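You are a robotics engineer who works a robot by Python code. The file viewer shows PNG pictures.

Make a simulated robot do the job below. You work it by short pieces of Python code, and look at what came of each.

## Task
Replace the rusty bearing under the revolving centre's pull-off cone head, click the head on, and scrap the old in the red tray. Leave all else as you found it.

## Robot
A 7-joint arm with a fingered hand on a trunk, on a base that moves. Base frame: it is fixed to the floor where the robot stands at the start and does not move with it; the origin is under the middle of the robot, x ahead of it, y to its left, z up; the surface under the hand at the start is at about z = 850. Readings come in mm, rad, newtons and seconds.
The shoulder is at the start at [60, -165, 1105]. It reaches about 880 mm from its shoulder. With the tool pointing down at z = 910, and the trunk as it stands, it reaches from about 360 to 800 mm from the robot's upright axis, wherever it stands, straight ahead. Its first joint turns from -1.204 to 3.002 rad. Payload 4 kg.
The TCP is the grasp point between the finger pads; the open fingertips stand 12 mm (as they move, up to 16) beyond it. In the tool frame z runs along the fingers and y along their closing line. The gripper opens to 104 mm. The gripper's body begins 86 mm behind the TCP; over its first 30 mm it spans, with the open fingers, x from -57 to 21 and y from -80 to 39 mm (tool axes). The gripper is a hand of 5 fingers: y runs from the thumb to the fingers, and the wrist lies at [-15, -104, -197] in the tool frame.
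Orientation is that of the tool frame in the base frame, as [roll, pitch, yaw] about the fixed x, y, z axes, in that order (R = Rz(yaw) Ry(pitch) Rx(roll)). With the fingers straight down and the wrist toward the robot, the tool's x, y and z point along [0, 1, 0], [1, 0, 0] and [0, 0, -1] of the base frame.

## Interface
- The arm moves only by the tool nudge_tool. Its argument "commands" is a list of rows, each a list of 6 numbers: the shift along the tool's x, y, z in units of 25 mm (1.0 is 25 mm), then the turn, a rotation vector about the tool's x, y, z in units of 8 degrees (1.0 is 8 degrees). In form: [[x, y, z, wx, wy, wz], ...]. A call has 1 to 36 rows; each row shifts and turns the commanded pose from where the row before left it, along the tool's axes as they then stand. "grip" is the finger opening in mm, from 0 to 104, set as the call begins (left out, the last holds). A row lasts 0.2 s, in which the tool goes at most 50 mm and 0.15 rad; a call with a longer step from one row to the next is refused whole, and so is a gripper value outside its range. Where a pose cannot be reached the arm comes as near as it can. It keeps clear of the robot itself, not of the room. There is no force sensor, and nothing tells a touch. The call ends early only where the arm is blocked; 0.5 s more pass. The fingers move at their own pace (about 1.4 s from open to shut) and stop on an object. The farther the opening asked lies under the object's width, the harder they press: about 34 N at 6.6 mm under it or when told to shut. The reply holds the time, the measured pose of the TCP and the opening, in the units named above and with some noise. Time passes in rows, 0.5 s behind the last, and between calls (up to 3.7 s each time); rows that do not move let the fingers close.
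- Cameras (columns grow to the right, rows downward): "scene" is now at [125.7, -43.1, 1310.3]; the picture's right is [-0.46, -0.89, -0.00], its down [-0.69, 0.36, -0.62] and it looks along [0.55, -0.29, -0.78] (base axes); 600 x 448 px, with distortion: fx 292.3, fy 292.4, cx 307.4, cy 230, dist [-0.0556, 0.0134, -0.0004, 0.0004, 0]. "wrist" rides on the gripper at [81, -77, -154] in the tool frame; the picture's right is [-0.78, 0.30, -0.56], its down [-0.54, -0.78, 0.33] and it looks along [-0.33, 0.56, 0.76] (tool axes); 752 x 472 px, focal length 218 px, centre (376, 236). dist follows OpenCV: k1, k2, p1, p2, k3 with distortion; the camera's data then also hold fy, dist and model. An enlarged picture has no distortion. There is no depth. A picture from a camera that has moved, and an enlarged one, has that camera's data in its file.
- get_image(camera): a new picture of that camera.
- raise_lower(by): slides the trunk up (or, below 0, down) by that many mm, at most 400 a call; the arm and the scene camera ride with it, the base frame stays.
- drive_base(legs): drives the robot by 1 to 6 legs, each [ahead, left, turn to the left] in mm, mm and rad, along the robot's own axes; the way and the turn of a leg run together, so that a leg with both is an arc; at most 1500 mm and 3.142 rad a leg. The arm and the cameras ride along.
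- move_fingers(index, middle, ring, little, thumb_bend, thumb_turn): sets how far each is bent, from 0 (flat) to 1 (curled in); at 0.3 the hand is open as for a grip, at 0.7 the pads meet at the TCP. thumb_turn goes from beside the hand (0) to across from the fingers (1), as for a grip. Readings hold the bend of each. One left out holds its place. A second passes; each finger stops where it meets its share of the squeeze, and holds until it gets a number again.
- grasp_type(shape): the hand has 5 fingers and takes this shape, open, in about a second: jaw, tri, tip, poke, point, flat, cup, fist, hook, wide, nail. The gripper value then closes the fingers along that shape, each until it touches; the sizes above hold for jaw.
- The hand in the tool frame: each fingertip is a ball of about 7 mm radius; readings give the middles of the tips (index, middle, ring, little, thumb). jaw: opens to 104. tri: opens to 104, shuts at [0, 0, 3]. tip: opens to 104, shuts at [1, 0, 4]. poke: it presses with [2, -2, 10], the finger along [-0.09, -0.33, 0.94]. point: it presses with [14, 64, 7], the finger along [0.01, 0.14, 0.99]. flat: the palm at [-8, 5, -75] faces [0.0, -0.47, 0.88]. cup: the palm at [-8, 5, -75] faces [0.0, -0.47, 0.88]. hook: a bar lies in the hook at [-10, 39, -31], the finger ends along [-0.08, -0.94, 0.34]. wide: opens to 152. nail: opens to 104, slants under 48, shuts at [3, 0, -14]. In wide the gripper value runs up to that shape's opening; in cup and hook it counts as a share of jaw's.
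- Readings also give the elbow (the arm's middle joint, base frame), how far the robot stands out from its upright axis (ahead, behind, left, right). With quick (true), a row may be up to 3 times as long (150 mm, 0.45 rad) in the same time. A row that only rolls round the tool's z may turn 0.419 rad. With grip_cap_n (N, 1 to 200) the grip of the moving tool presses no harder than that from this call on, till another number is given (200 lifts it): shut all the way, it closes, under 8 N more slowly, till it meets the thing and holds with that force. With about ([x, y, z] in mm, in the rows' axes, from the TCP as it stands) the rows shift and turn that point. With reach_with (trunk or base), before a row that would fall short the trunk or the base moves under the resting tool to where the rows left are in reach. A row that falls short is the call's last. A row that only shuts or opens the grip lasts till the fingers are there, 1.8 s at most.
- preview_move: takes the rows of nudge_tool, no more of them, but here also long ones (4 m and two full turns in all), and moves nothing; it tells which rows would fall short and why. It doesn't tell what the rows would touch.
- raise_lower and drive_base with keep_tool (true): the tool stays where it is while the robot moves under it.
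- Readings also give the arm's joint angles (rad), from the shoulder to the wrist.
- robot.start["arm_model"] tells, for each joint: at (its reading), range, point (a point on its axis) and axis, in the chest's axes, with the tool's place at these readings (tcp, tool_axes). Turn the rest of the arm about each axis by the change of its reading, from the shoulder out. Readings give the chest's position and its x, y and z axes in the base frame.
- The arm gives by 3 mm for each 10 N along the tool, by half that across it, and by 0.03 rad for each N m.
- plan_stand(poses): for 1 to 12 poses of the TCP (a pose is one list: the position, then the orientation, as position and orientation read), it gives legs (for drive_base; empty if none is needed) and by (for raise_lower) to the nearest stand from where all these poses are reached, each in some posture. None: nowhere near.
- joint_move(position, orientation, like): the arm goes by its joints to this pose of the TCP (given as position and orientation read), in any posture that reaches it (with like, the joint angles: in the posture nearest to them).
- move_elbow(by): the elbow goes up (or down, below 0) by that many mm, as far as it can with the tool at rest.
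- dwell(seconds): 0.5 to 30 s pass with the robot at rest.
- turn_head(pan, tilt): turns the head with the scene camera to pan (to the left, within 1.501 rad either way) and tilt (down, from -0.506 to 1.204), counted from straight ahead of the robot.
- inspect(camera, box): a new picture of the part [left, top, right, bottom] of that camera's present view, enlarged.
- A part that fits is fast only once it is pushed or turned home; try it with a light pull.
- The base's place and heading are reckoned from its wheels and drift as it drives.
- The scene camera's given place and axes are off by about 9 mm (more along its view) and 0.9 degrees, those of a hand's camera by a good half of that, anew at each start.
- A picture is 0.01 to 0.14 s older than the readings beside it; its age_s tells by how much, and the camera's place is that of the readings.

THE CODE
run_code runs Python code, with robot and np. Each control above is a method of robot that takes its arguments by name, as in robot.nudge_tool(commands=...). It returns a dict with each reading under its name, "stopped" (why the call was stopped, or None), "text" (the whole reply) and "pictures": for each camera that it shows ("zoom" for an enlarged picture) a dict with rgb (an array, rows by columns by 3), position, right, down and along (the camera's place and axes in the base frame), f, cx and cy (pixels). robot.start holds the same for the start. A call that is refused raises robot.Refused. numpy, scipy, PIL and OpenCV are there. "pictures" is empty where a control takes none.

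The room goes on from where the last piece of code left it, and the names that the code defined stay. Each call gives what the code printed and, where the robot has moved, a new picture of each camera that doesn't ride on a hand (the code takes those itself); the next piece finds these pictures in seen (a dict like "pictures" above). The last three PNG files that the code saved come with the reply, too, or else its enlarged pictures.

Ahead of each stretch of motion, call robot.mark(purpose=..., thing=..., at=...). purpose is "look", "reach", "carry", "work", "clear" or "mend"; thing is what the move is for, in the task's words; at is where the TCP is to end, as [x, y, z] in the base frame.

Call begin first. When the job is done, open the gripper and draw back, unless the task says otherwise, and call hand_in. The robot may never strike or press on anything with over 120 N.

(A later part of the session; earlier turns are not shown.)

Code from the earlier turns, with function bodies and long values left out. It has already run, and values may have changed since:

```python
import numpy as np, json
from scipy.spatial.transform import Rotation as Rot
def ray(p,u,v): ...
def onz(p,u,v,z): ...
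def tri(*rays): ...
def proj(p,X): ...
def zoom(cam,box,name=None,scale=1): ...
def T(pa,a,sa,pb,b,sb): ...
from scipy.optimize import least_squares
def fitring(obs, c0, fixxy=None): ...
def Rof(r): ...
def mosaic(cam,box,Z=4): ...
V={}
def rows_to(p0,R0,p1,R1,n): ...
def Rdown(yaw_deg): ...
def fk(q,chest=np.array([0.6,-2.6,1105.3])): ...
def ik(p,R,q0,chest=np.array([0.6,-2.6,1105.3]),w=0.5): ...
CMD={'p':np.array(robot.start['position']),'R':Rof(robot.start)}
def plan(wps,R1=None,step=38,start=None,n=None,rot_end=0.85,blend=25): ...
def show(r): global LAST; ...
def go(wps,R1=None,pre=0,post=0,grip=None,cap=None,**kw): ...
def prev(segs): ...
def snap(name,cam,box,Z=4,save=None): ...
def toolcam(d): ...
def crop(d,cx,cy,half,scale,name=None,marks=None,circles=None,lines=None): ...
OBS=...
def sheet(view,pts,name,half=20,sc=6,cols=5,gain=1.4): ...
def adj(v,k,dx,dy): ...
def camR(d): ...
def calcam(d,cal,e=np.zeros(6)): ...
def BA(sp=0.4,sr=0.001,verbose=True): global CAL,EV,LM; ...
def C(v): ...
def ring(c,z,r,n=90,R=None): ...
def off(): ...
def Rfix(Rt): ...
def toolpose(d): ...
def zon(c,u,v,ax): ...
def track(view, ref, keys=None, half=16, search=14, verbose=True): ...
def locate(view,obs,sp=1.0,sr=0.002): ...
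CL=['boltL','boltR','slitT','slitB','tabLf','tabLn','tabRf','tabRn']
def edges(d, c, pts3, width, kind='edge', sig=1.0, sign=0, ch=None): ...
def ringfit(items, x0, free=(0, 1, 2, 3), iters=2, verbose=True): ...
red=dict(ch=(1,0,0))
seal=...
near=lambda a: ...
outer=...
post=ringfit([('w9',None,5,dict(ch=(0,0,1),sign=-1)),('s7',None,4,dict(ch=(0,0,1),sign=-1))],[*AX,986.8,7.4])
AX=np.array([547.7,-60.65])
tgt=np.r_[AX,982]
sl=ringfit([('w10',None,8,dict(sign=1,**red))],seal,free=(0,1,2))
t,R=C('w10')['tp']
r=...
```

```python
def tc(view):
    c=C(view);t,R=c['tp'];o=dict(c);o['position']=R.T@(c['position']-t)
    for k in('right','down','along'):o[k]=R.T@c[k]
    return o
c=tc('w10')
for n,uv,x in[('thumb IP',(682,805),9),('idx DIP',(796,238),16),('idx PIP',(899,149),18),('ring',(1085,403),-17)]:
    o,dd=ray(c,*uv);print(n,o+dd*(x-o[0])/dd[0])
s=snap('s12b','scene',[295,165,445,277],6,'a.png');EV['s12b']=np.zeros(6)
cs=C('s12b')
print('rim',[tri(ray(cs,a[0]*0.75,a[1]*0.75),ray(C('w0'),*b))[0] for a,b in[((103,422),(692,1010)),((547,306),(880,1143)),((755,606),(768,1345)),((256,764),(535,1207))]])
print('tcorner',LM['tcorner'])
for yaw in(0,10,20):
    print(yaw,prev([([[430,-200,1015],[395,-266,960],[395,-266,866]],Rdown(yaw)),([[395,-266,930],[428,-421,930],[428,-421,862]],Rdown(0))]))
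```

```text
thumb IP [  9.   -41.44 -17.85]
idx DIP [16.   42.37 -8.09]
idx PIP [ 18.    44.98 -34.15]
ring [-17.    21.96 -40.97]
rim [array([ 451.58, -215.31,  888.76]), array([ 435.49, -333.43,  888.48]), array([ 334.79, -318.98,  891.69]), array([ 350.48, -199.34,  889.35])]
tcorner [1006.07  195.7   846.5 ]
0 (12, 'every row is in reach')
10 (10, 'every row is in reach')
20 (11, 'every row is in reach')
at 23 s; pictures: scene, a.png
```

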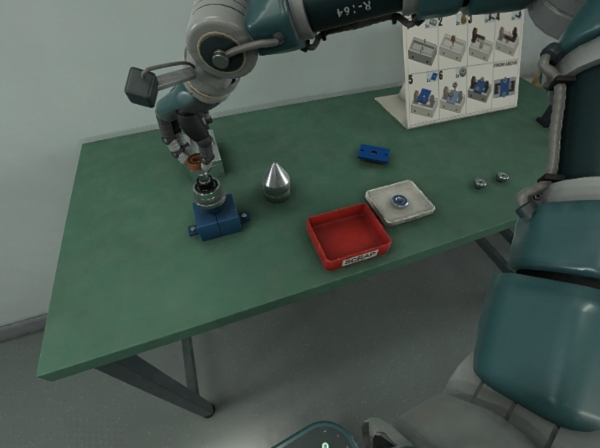

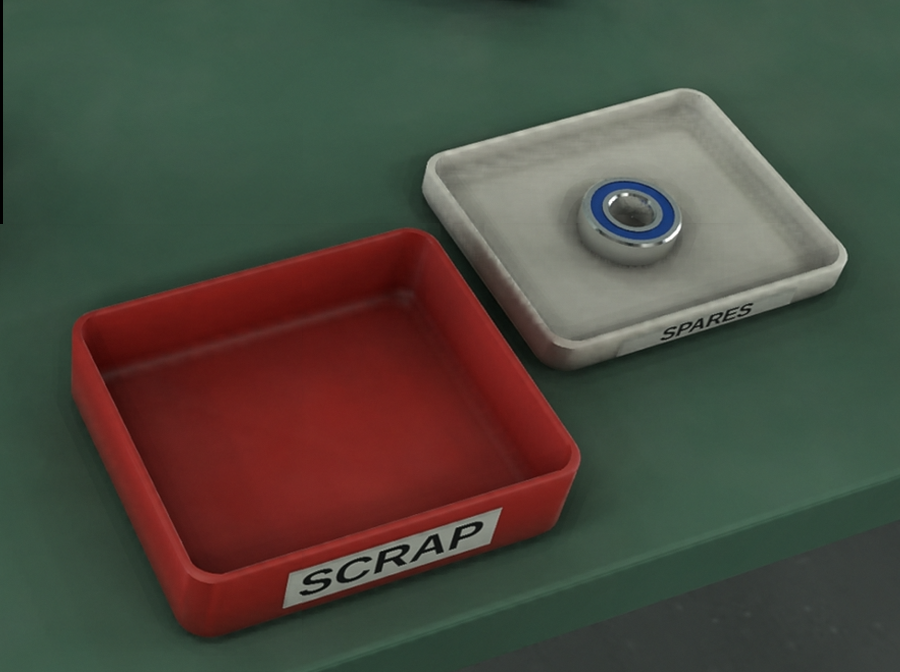

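```python
robot.mark(purpose='carry',thing='rusty bearing',at=[393,-267,866])
o=np.array([-1.5,1.7,0.3])
r=go([[470,-150,1015]-o,[393,-267,965]-o,[393,-267,866]-o],Rdown(0),blend=50,step=35,rot_end=0.65)
d=snap('w13','wrist',[200,100,560,460],4,'a.png')
s=snap('s13','scene',[295,165,445,277],6,'b.png');s['twin']='w13'
```

```text
t 27.1 stopped None pos [393.0, -266.5, 868.1] err [-1.5  2.2  2.4] rot err [-0.06  0.26  0.36] grip 25.6
 tips [[9.2, 17.9, 3.3], [-8.4, 19.4, 4.4], [-26.0, -3.7, -64.5], [-37.3, -6.0, -70.0], [0.0, -23.1, 3.0]] bend [0.62, 0.6, 1.0, 1.0, 0.59, 1.0]
 q [-0.405, 1.4, 0.311, 2.464, -2.239, 1.208, -2.243] chest [1.0, -4.7, 1106.1]
at 27 s; pictures: scene, a.png, b.png
```

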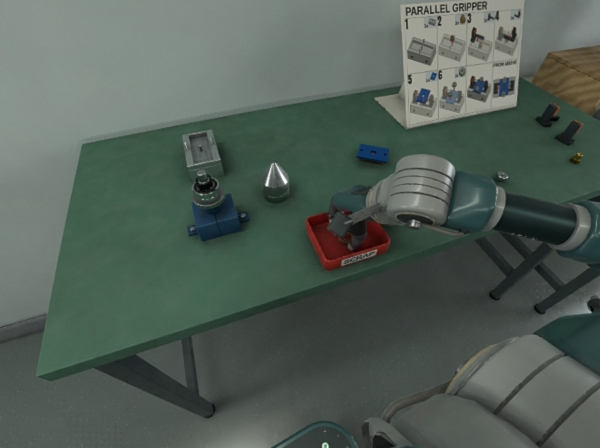

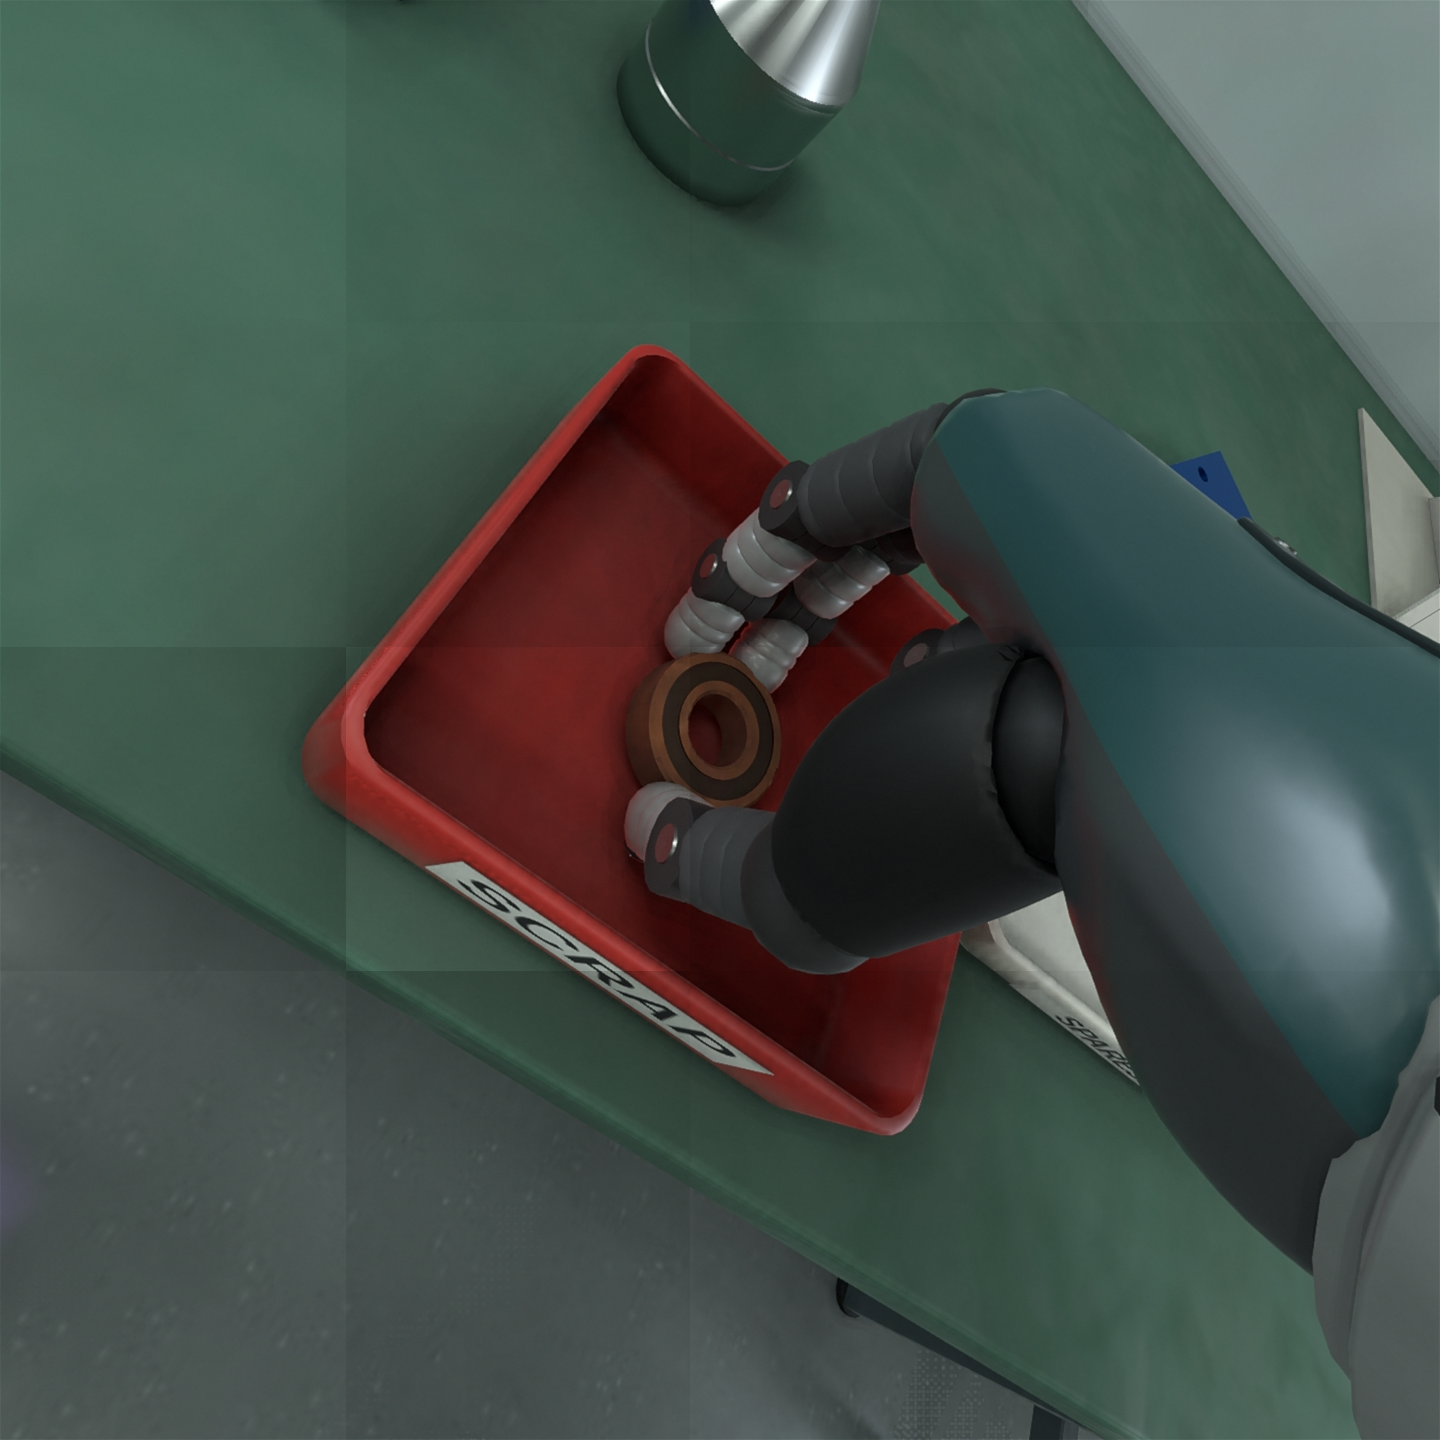

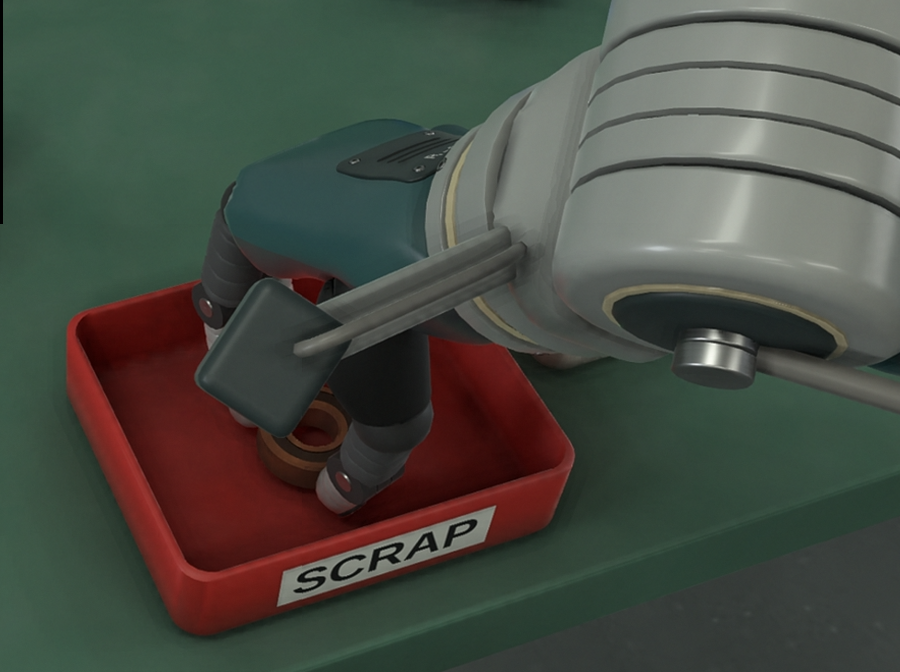

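```python
def circ3(x,r,dz=0,n=120):
    Rr=Rot.from_rotvec([x[3],x[4],0]).as_matrix();a=np.arange(n)*2*np.pi/n
    return x[:3]+np.c_[r*np.cos(a),r*np.sin(a),np.full(n,dz)]@Rr.T
def posefit(view,rings,x0,c=None,w0=8,iters=3,tiltprior=None,verbose=True,name=None,half=170,sc=3.3):
    # rings: (r,dz,mask,kwargs); x=(centre xyz, tilt x, tilt y)
    c=C(view) if c is None else c;x=np.array(x0,float)
    for it in range(iters):
        obs=[]
        for r_,dz,mask,kw in rings:
            e,s_=edges(V[view],c,circ3(x,r_,dz),max(2.5,w0/2**it),**kw);a=np.arange(120)*3;mk=mask(a) if mask else np.ones(120,bool)
            obs.append((r_,dz,e[mk&(s_>0.3*np.median(s_[mk]))]))
        def res(x):
            Rr=Rot.from_rotvec([x[3],x[4],0]).as_matrix();out=[]
            for r_,dz,e in obs:
                D=(np.array(c['along'])+np.outer((e[:,0]-c['cx'])/c['f'],c['right'])+np.outer((e[:,1]-c['cy'])/c['f'],c['down']))@Rr
                o=Rr.T@(c['position']-x[:3]);X=o+D*((dz-o[2])/D[:,2])[:,None];out.append(np.hypot(X[:,0],X[:,1])-r_)
            if tiltprior: out.append(x[3:]*tiltprior)
            return np.concatenate(out)
        s=least_squares(res,x,loss='cauchy',f_scale=0.08,x_scale=[1,1,1,.02,.02]);x=s.x
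    if verbose:print(view,'centre',x[:3],'tilt deg',np.degrees(x[3:]),'med',np.median(np.abs(s.fun)).round(3),len(s.fun))
    if name:
        u,v=proj(c,x[:3])[0];crop(V[view],u,v,half,sc,name,lines=[proj(c,circ3(x,r_,dz,60)) for r_,dz,_,_ in rings])
    return x
RO=[(14.69,0,None,dict(sign=1,**red)),(10.48,0,None,dict(sign=-1,**red))]
for v in('w10','w11','w12','w13'):
    x=posefit(v,RO,[-1,-0.7,-0.8,0,0],c=tc(v),w0=8)
```

```text
w10 centre [-0.93 -0.77 -1.1 ] tilt deg [0.05 0.24] med 0.035 239
w11 centre [-1.03 -0.83 -1.49] tilt deg [0.41 0.25] med 0.005 239
w12 centre [-0.84 -0.5  -1.25] tilt deg [0.28 1.49] med 0.002 240
w13 centre [-1.99 -0.8  -1.51] tilt deg [-0.16  1.4 ] med 0.004 234
at 27 s; pictures: none, as the robot has not moved
```

```python
r=go([CMD['p']+[0,0,-2.5]],n=1)
robot.mark(purpose='clear',thing='rusty bearing',at=[393,-267,925])
r=robot.nudge_tool(commands=[[0]*6],grip=43);show(r)
d=snap('w14','wrist',[250,190,440,380],6,'a.png')
x=posefit('w14',RO,[-2,-0.8,-1,0,0],c=tc('w14'),w0=12)
t,R=C('w14')['tp'];print('old bearing top',t+R@x[:3])
blue=dict(ch=(-1,0,1))
for z in(862,864,866):
    X=onz(C('s12b'),632,210,z);ringfit([('s12b',None,5,dict(sign=-1,**blue))],[X[0],X[1],z,14.69],free=(0,1,3))
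```

```text
t 27.7 stopped None pos [392.8, -267.0, 865.4] err [-1.7  1.7  2.2] rot err [-0.06  0.26  0.36] grip 25.7
 tips [[9.2, 17.9, 3.3], [-8.4, 19.4, 4.4], [-26.0, -3.7, -64.5], [-37.3, -6.0, -70.0], [-0.2, -23.1, 2.9]] bend [0.62, 0.6, 1.0, 1.0, 0.59, 1.0]
 q [-0.401, 1.41, 0.298, 2.463, -2.244, 1.197, -2.232] chest [0.5, -4.7, 1106.1]
t 29.2 stopped None pos [392.5, -267.8, 865.1] err [-2.   0.9  1.9] rot err [0.06 0.15 0.24] grip 45.5
 tips [[8.9, 28.5, 3.7], [-8.7, 28.9, 3.6], [-25.0, -6.2, -56.9], [-36.2, -7.8, -62.9], [0.2, -30.5, 2.5]] bend [0.53, 0.53, 0.96, 0.97, 0.53, 1.0]
 q [-0.401, 1.408, 0.297, 2.461, -2.246, 1.196, -2.232] chest [-0.5, -4.5, 1104.8]
w14 centre [-0.99 -2.61 -3.87] tilt deg [-7.63  2.29] med 0.159 126
old bearing top [ 389.91 -268.8   868.98]
ring [ 427.33 -427.04  862.     14.68] med res 0.09 120
ring [ 426.   -425.31  864.     14.61] med res 0.09 120
ring [ 424.65 -423.58  866.     14.55] med res 0.07 120
at 29 s; pictures: scene, a.png
```

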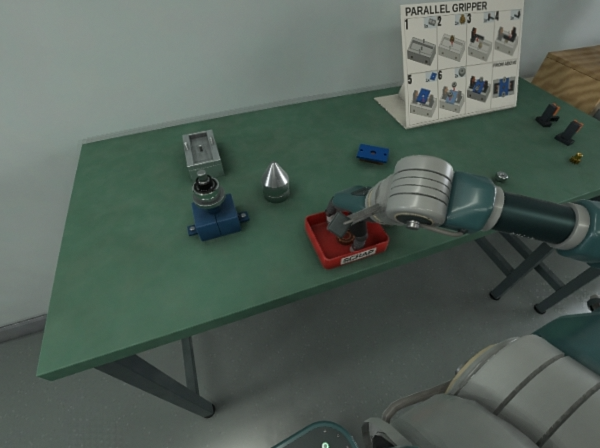

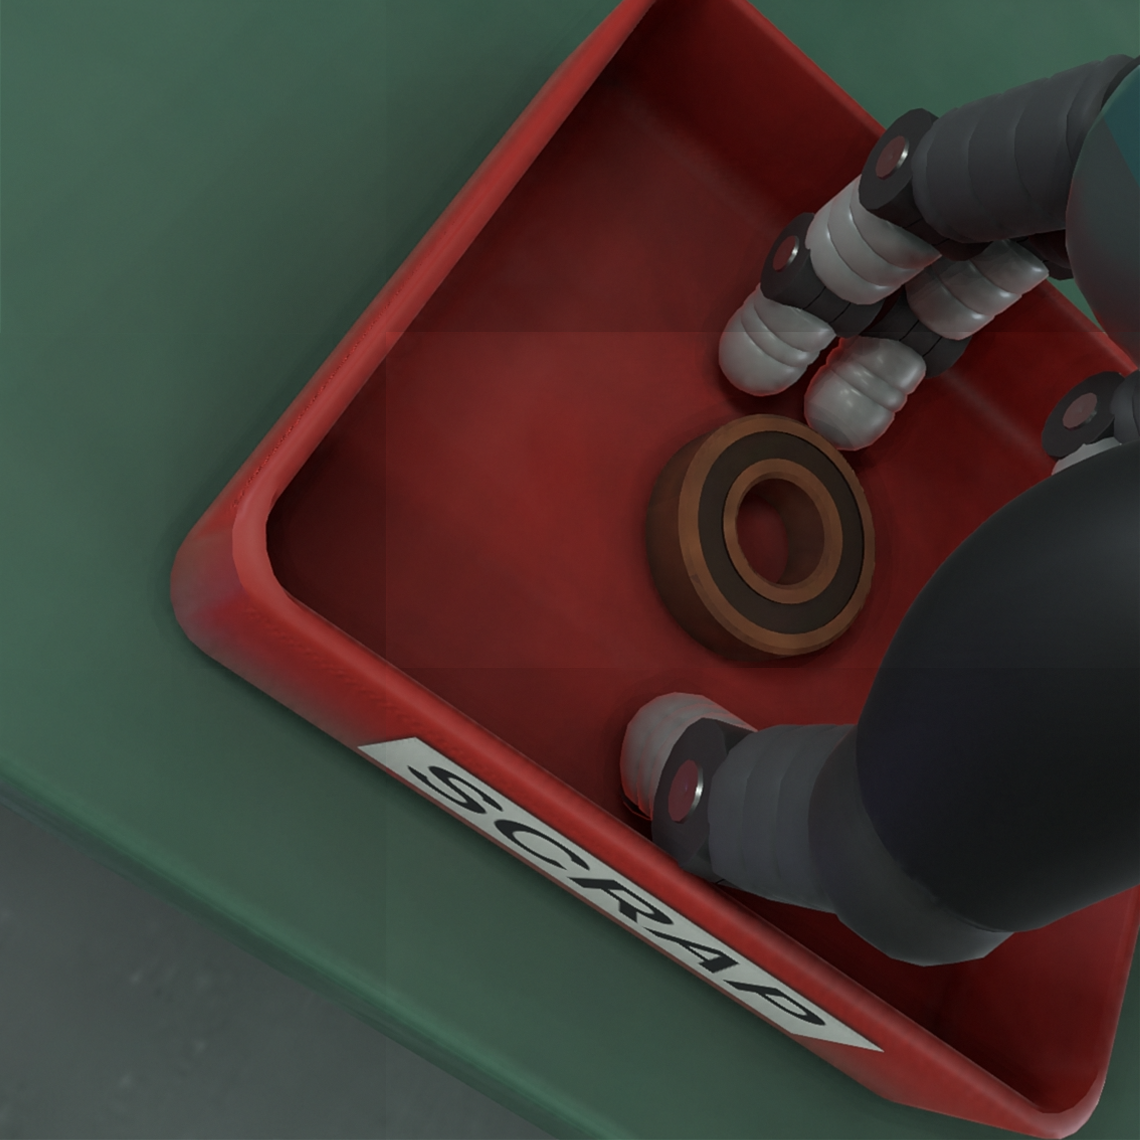

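```python
X=onz(tc('w14'),783,531,-1.5);x=posefit('w14',RO,[*X,0,0],c=tc('w14'),w0=8)
t,R=C('w14')['tp'];print('old bearing top',t+R@x[:3])
SP=np.array([425.3,-424.5])
robot.mark(purpose='reach',thing='spare bearing',at=[425.3,-424.5,865])
o=np.array([-1.7,1.5,1.5])
r=go([np.r_[CMD['p'][:2],935],np.r_[SP,935]-o,np.r_[SP,892]-o],Rot.from_rotvec(np.radians([0,-0.2,0])).as_matrix()@CMD['R'],blend=30,step=32)
d=snap('w15','wrist',[250,190,440,380],6,'a.png')
s=snap('s15','scene',[295,165,445,277],6,'b.png');s['twin']='w15'
```

```text
w14 centre [-1.99  3.26 -0.48] tilt deg [0.01 0.25] med 0.034 240
old bearing top [ 395.77 -269.78  865.58]
t 31.6 stopped None pos [426.4, -423.7, 891.0] err [-0.6  2.3  0.5] rot err [0.06 0.05 0.3 ] grip 41.4
 tips [[8.9, 28.5, 3.7], [-8.9, 29.3, 3.9], [-25.7, -7.0, -55.4], [-36.0, -8.3, -61.9], [-0.1, -30.2, 3.3]] bend [0.53, 0.53, 0.95, 0.96, 0.55, 1.0]
 q [-0.382, 1.126, 0.656, 2.056, -1.976, 1.318, -2.95] chest [1.5, -5.0, 1105.6]
at 32 s; pictures: scene, a.png, b.png
```

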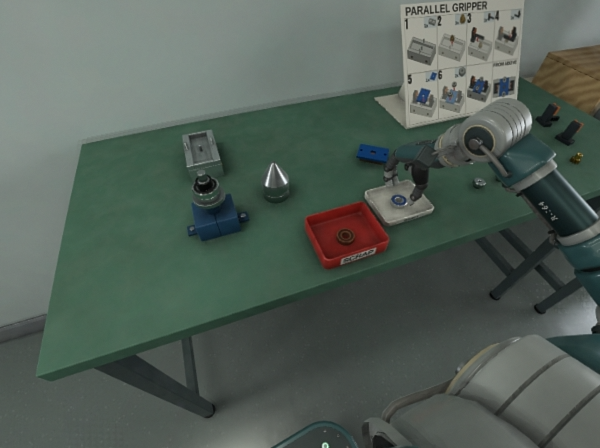

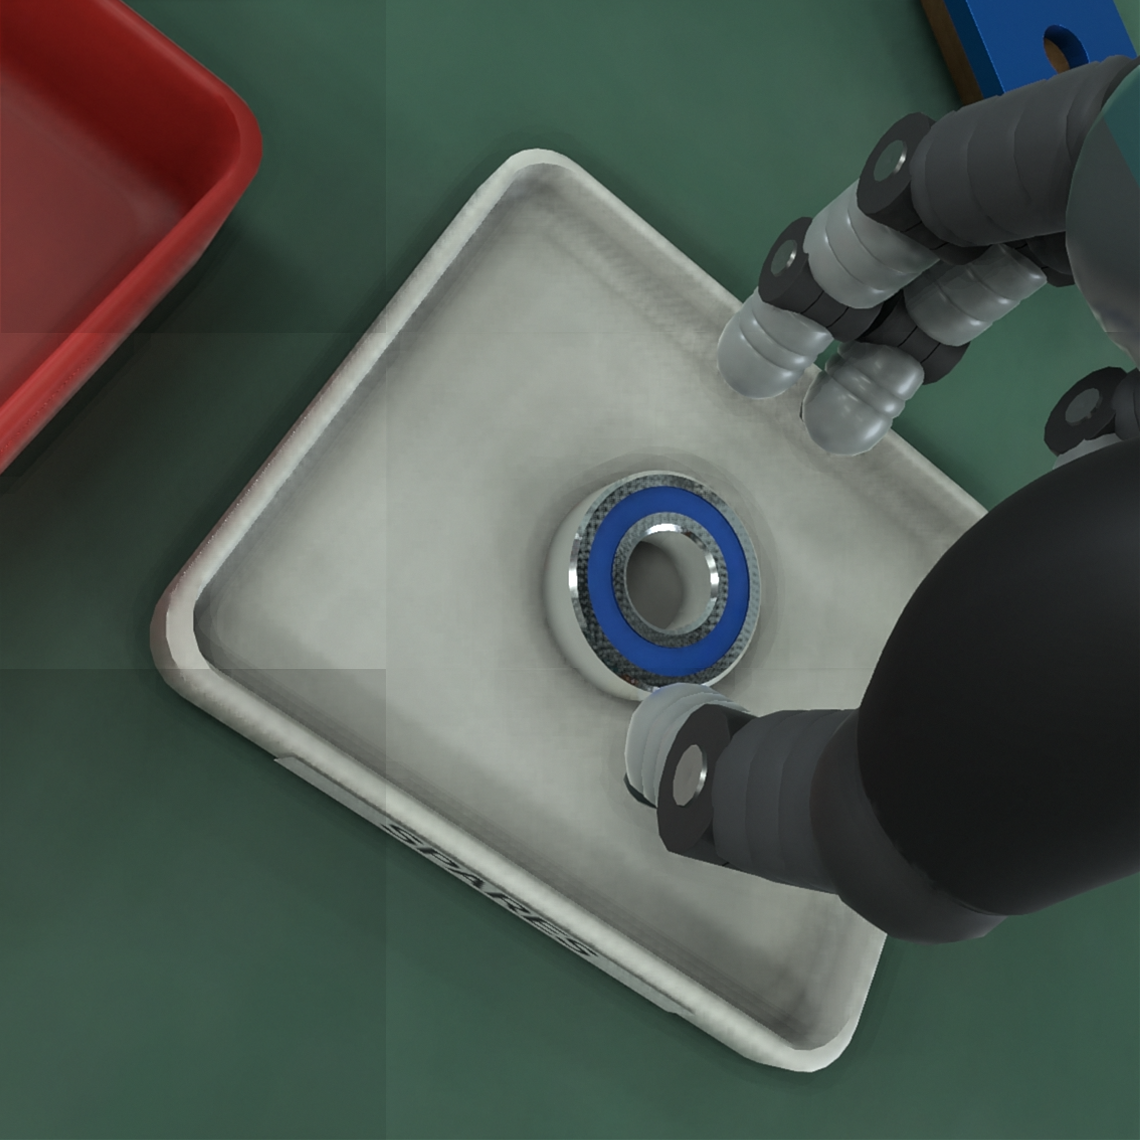

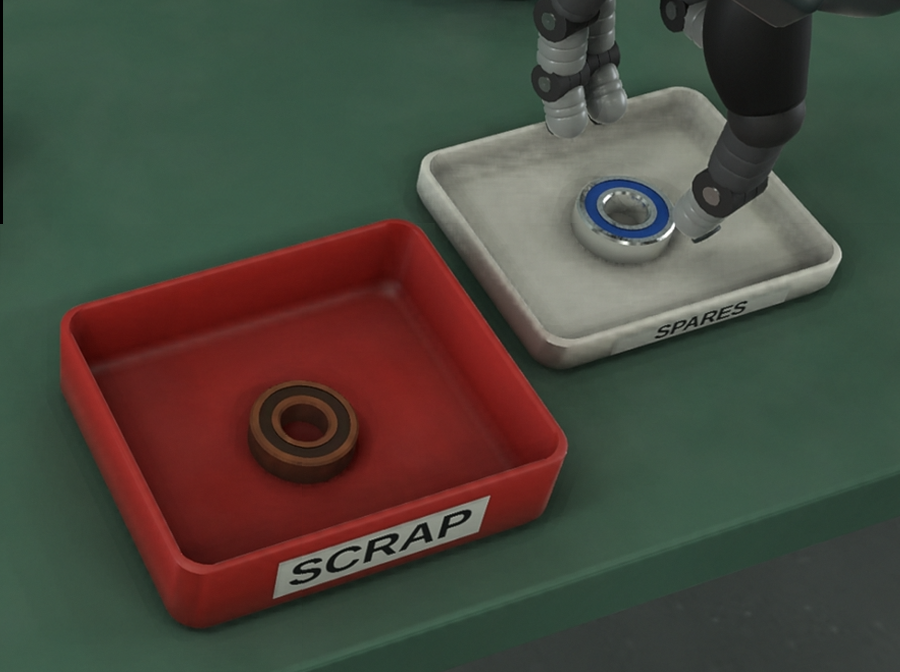

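```python
RN=[(14.69,0,None,dict(sign=-1,**blue)),(10.48,0,None,dict(sign=1,**blue))]
X=onz(tc('w15'),668,581,26);x=posefit('w15',RN,[*X,0,0],c=tc('w15'),w0=8,name='a.png',half=140,sc=4)
t,R=C('w15')['tp'];print('spare top',t+R@x[:3],'tool',t,np.degrees(Rot.from_matrix(R@Rdown(0).T).as_rotvec()))
sp=ringfit([('w15',None,5,dict(sign=-1,**blue)),('s15',lambda a:(a<200)|(a>270),4,dict(sign=-1,**blue))],[*(t+R@x[:3]),14.69],free=(0,1,2,3))
print(tri(ray(C('w15'),*proj(tc('w15'),x[:3])[0]),ray(C('s15'),626,208)))
```

```text
w15 centre [ 0.68 -1.72 24.61] tilt deg [0.44 0.39] med 0.044 240
spare top [ 424.77 -422.99  866.39] tool [ 426.4 -423.7  891. ] [ 0.09 -0.21  0.34]
ring [ 424.58 -422.98  866.53   14.55] med res 0.07 216
(array([ 424.49, -422.94,  866.69]), [0.17159130702924522, 0.17159130702920222])
at 32 s; pictures: a.png
```

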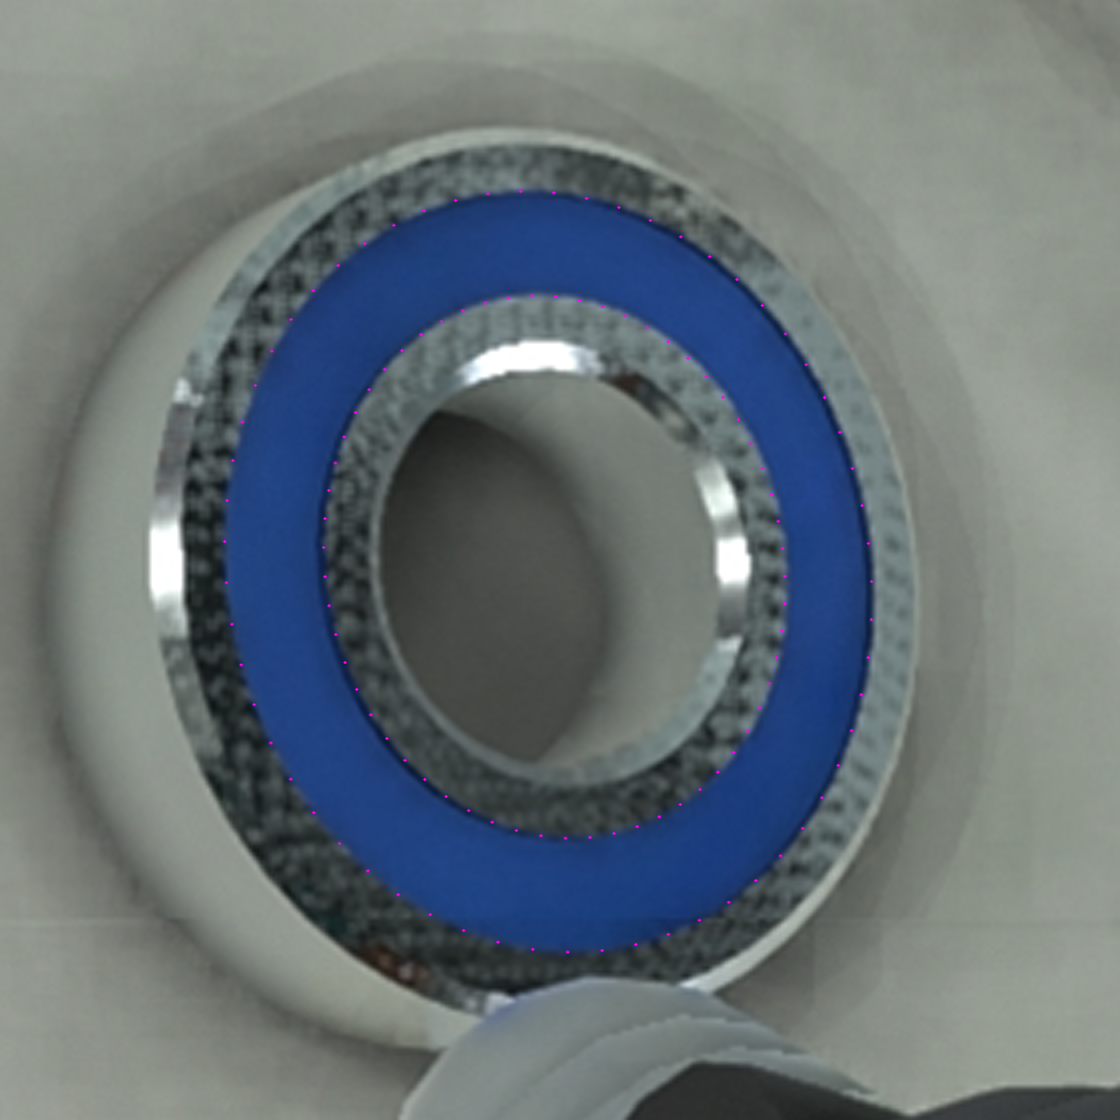

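```python
dl=R@(x[:3]-np.array([-0.6,-0.9,0.6]))
r=go([CMD['p']+dl],grip=48,n=4)
d=snap('w16','wrist',[250,190,440,380],6,'a.png')
x=posefit('w16',RN,[-0.6,-0.9,0.6,0,0],c=tc('w16'),w0=12)
```

```text
t 33.3 stopped None pos [425.0, -423.9, 867.3] err [-1.26  0.78  0.81] rot err [ 0.06 -0.06  0.3 ] grip 47.4
 tips [[8.8, 31.5, 4.2], [-9.6, 31.0, 4.1], [-25.7, -7.0, -55.4], [-36.0, -8.3, -61.9], [0.0, -31.0, 3.3]] bend [0.52, 0.51, 0.95, 0.96, 0.5, 1.0]
 q [-0.403, 1.091, 0.623, 2.054, -2.014, 1.272, -2.964] chest [1.5, -4.9, 1105.6]
w16 centre [-0.21 -0.91  1.47] tilt deg [0.4 0.1] med 0.04 240
at 33 s; pictures: scene, a.png
```

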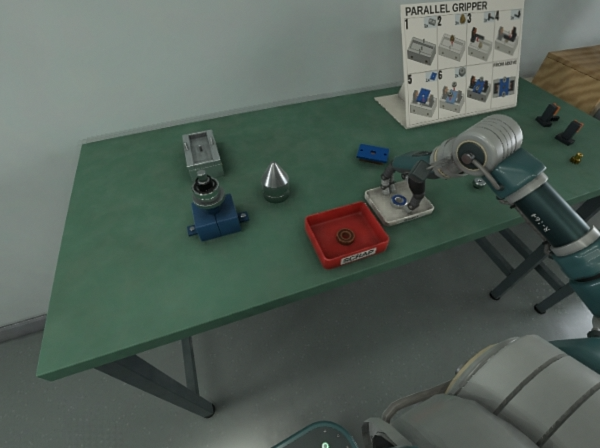

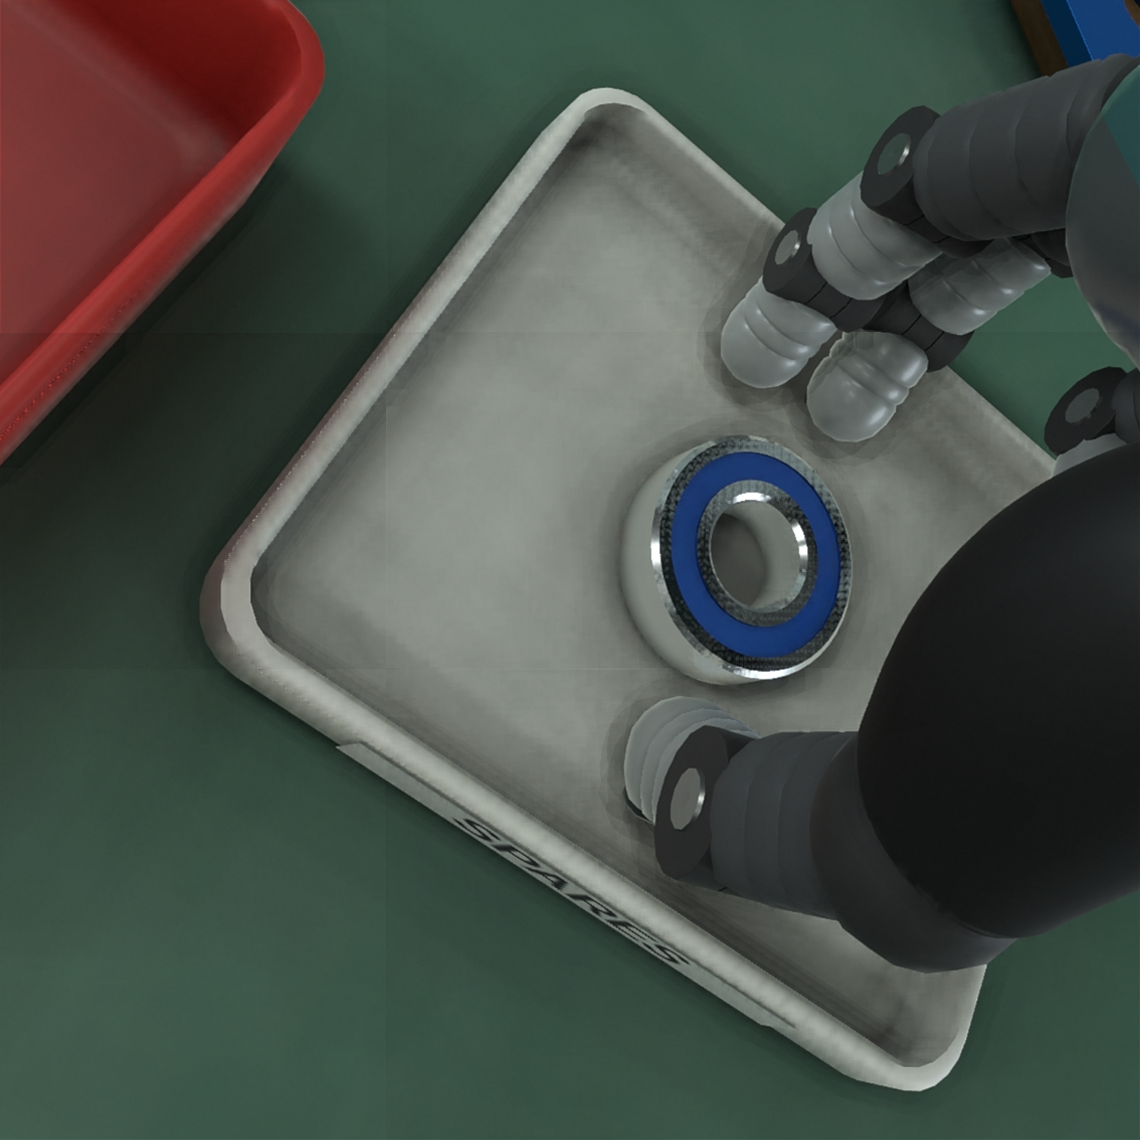

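```python
r=go([CMD['p']+[0,0,-1.3]],grip=0,cap=16,n=1,post=5)
d=snap('w17','wrist',[250,190,440,380],6,'a.png')
x=posefit('w17',RN,[-0.3,-0.9,0.3,0,0],c=tc('w17'),w0=12)
```

```text
t 35.0 stopped None pos [425.9, -423.1, 865.3] err [-0.36  1.58  0.11] rot err [ 0.06 -0.06  0.3 ] grip 29.2
 tips [[9.3, 19.3, 4.3], [-8.3, 20.4, 2.6], [-25.0, -7.0, -59.3], [-36.4, -7.2, -66.1], [0.0, -22.7, 2.7]] bend [0.61, 0.61, 0.98, 0.99, 0.57, 1.0]
 q [-0.403, 1.091, 0.62, 2.053, -2.018, 1.269, -2.965] chest [1.5, -4.9, 1105.6]
w17 centre [-0.45 -0.93 -0.26] tilt deg [0.52 0.13] med 0.04 240
at 35 s; pictures: scene, a.png
```

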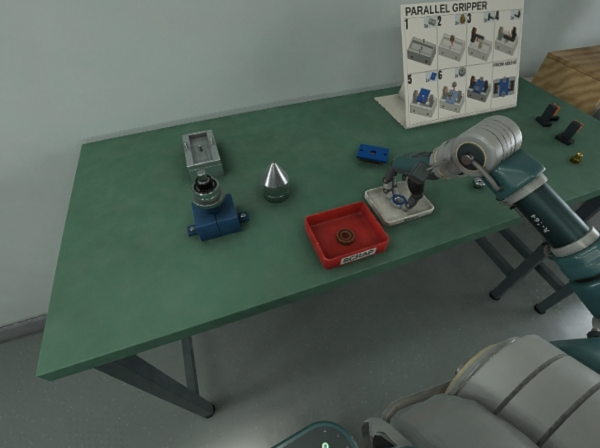

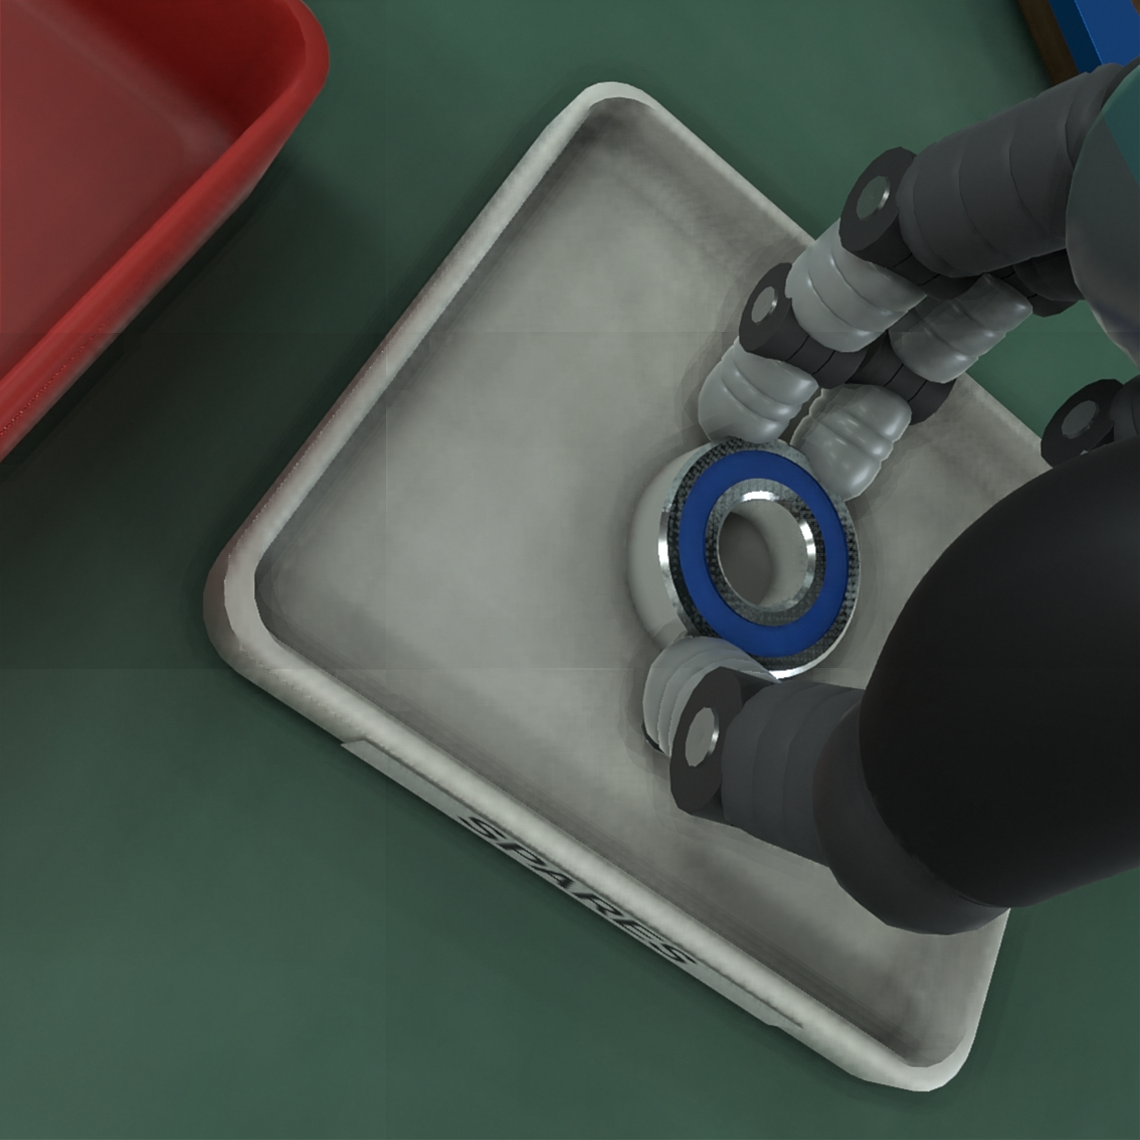

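```python
robot.mark(purpose='carry',thing='spare bearing',at=[548,-60,1004])
r=go([CMD['p']+[0,0,30]],n=4,pre=1)
d=snap('w18','wrist',[310,230,435,335],6)
x=posefit('w18',RN,x,c=tc('w18'),w0=10,name='a.png',half=140,sc=3)
ok=abs(x[2])<3 and np.degrees(np.abs(x[3:]).max())<5
o=np.array([-1.6,1.7,0.3])
wps=[np.r_[CMD['p'][:2]+[3,10],960],[490,-240,1025],np.r_[AX+[1,0.5],1030]-o,np.r_[AX+[0.3,0.8],1004]-o]
R1=Rot.from_rotvec(np.radians([0,0.2,0])).as_matrix()@Rdown(30)
pv=robot.preview_move(commands=plan(wps,R1,blend=45,step=35)[0])['text'];print(pv)
if ok and pv.startswith('every'):
    r=go(wps,R1,blend=45,step=35)
    d=snap('w19','wrist',[250,190,440,380],6,'b.png')
    s=snap('s19','scene',[160,110,270,250],6,'c.png');s['twin']='w19'
```

```text
t 36.4 stopped None pos [426.2, -422.1, 897.3] err [-0.06  2.58  2.11] rot err [0.06 0.05 0.3 ] grip 27.2
 tips [[8.8, 17.9, 4.2], [-9.4, 18.4, 4.1], [-24.6, -4.1, -65.1], [-37.4, -4.6, -70.6], [-0.8, -22.5, 3.3]] bend [0.61, 0.61, 1.0, 1.0, 0.57, 1.0]
 q [-0.382, 1.134, 0.668, 2.063, -1.965, 1.33, -2.943] chest [1.6, -4.9, 1105.6]
w18 centre [-0.64 -0.93  0.05] tilt deg [1.04 1.23] med 0.043 237
every row is in reach
fingertips at the last pose, as now bent (base frame): [[559.0, -43.0, 1000.0], [569.0, -58.0, 1000.0], [557.0, -84.0, 1069.0], [562.0, -94.0, 1075.0], [528.0, -72.0, 1001.0]]
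t 40.0 stopped None pos [549.2, -60.3, 1005.7] err [-0.4   1.25  2.  ] rot err [-0.   -0.31  0.26] grip 27.1
 tips [[8.8, 17.9, 4.2], [-9.4, 18.4, 4.1], [-24.6, -4.1, -65.1], [-37.4, -4.6, -70.6], [-0.4, -23.3, 1.7]] bend [0.62, 0.61, 1.0, 1.0, 0.57, 1.0]
 q [-0.778, 2.494, 0.85, 1.901, -1.419, 0.681, -2.505] chest [3.5, -2.6, 1105.4]
at 40 s; pictures: scene, a.png, b.png, c.png
```

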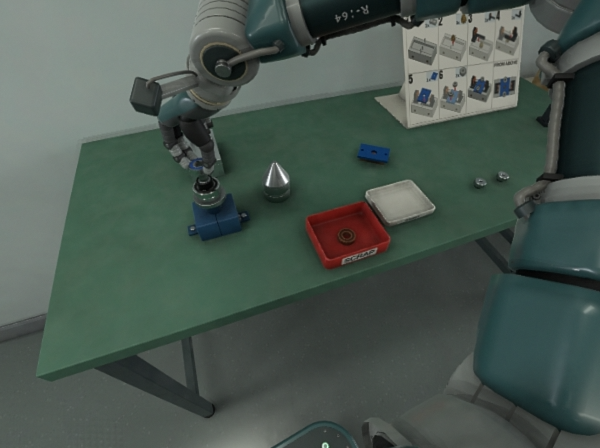

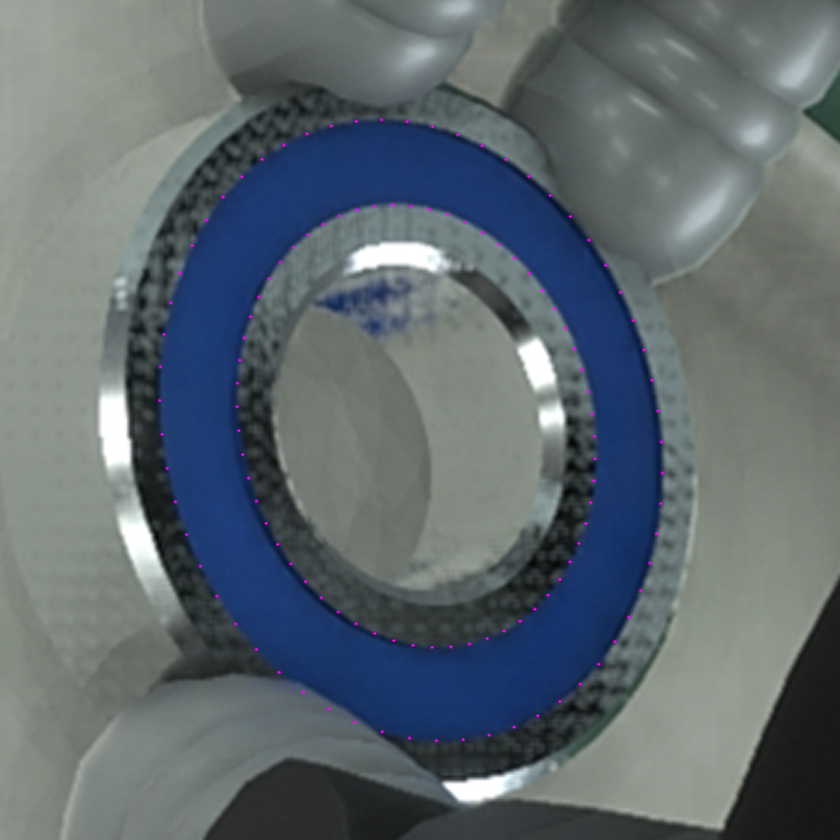

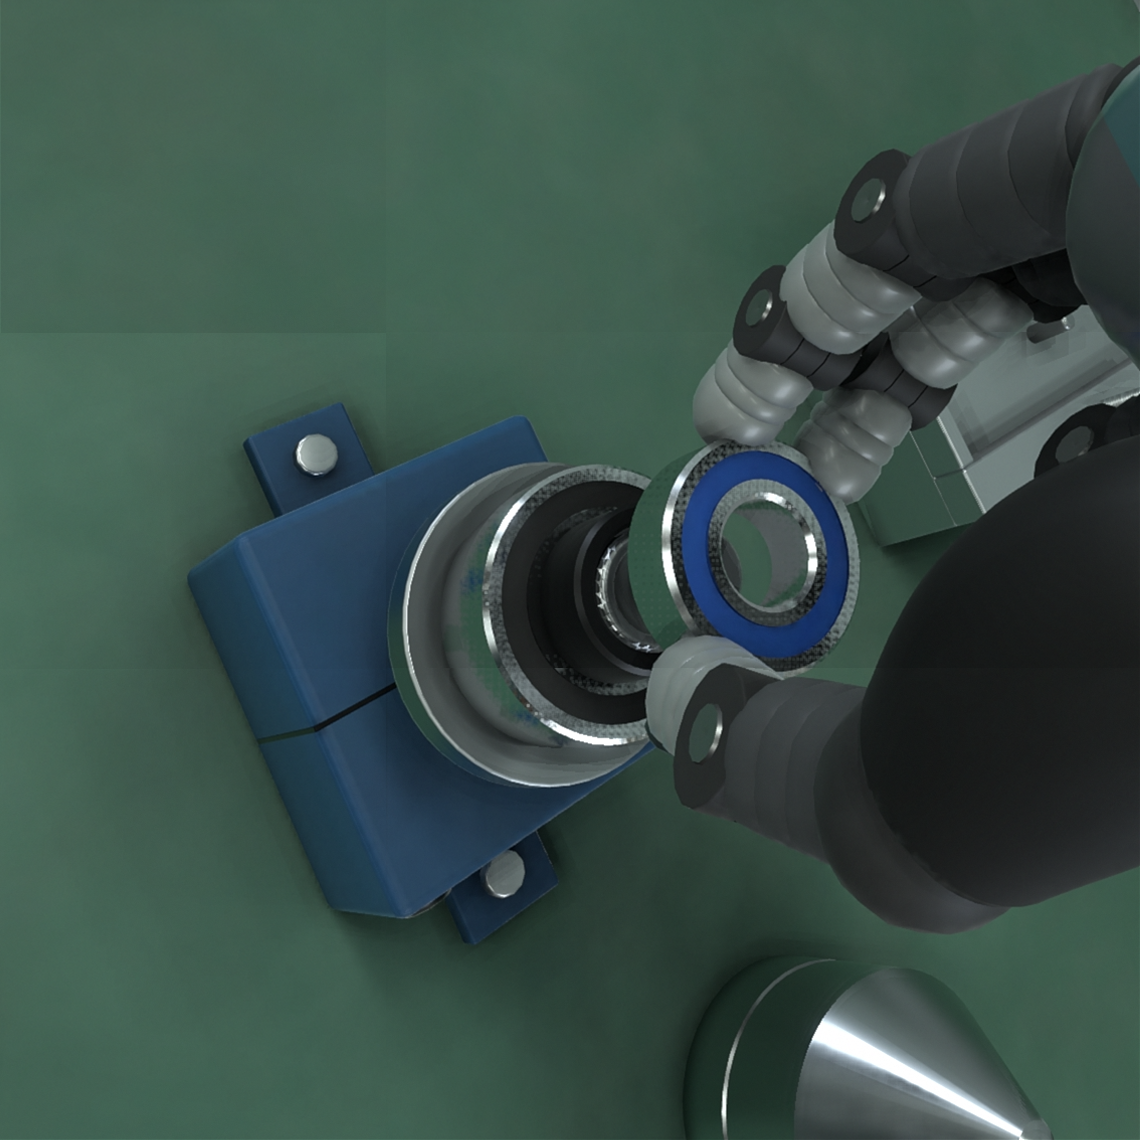

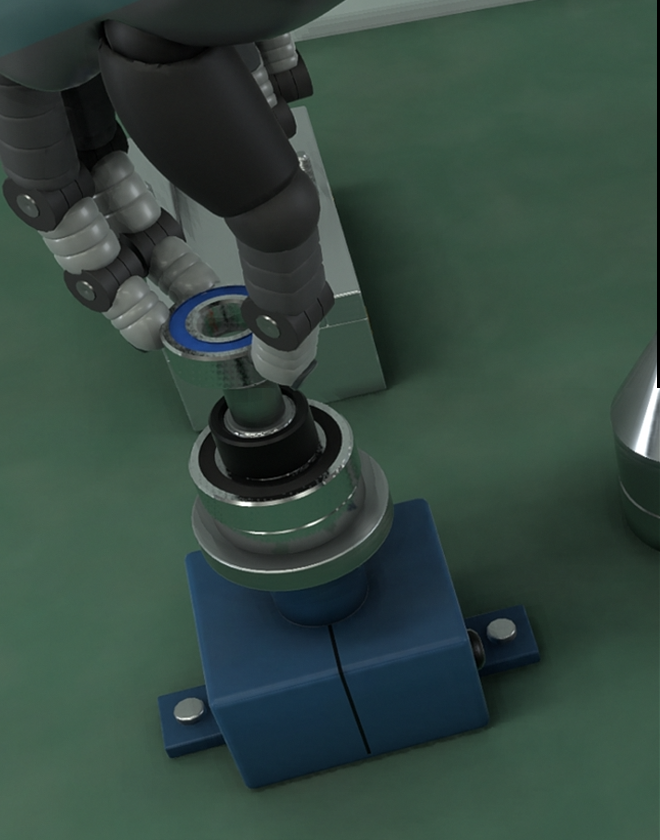

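```python
for v in('w11','w12','w19'):locate(v,track(v,'w10' if 'w10' in OBS else 'w3',CL,half=24,verbose=False))
for v in('s12','s19'):locate(v,track(v,'s1',CL,verbose=False))
grey=dict(ch=(.33,.33,.33))
nearw=lambda a:(a>75)&(a<265)
big=ringfit([('w12',nearw,10,dict(sign=1,**grey)),('w9',nearw,10,dict(sign=1,**grey)),('s12',lambda a:(a>60)&(a<300),5,dict(sign=1,**grey))],[*AX,958,19.8],iters=3)
crop(V['w12'],580,610,170,3,'a.png',lines=[proj(C('w12'),ring(big[:2],big[2],big[3]))])
for v in('w9','w10','w11','w12','w19'):
    b=ringfit([(v,nearw,8,dict(sign=1,**grey))],big,free=(0,1,2),iters=3,verbose=False)
    if v in('w9','w10','w11'):
        p_=ringfit([(v,None,6,dict(ch=(0,0,1),sign=-1))],post,free=(0,1,2),iters=3,verbose=False)
        s_=ringfit([(v,None,8,dict(sign=1,**red))],seal,free=(0,1,2),iters=3,verbose=False)
        print(v,'big',b[:3],'post-big',p_[:3]-b[:3],'old-big',s_[:3]-b[:3])
    else: print(v,'big',b[:3])
t,R=C('w19')['tp']
x=posefit('w19',RN,x,c=tc('w19'),w0=10)
Rb=R@Rot.from_rotvec([x[3],x[4],0]).as_matrix();top=t+R@x[:3]
print('new top',top,'bottom',top+Rb[:,2]*11,'axis',-Rb[:,2].round(4)*1000,'tool',t)
ringfit([('s19',lambda a:(a>30)&(a<170),4,dict(sign=-1,**blue))],[*top,14.6],free=(0,1))
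```

```text
w11 pose corr [-0.09  0.27  0.01] [-0.03 -0.13 -0.03] rms px 0.63
w12 pose corr [ 0.02  0.35 -0.54] [-0.05 -0.08  0.03] rms px 0.57
w19 pose corr [-0.61  0.94 -0.88] [ 0.02 -0.02 -0.01] rms px 0.43
s12 pose corr [ 0.06 -0.14  0.05] [-0.    0.01  0.02] rms px 0.34
s19 pose corr [ 0.25 -0.18  0.02] [-0.02  0.01  0.05] rms px 0.49
ring [548.05 -60.55 957.91  20.42] med res 0.04 167
w9 big [548.1  -60.57 957.79] post-big [-0.2  -0.32 29.06] old-big [-0.11 -0.01 25.13]
w10 big [548.28 -60.53 957.56] post-big [-0.32 -0.29 29.26] old-big [ 0.05 -0.09 24.85]
w11 big [548.41 -60.67 957.03] post-big [-0.42 -0.2  29.62] old-big [-0.18 -0.29 25.17]
w12 big [548.24 -60.65 957.38]
w19 big [548.34 -60.51 957.36]
w19 centre [-0.66 -0.96 -0.42] tilt deg [1.06 1.63] med 0.045 236
new top [ 548.09  -60.42 1005.24] bottom [547.78 -60.26 994.25] axis [ 28.4 -14.2 999.5] tool [ 548.59  -59.36 1004.82]
ring [ 548.14  -60.48 1005.24   14.6 ] med res 0.09 46
at 40 s; pictures: a.png
```

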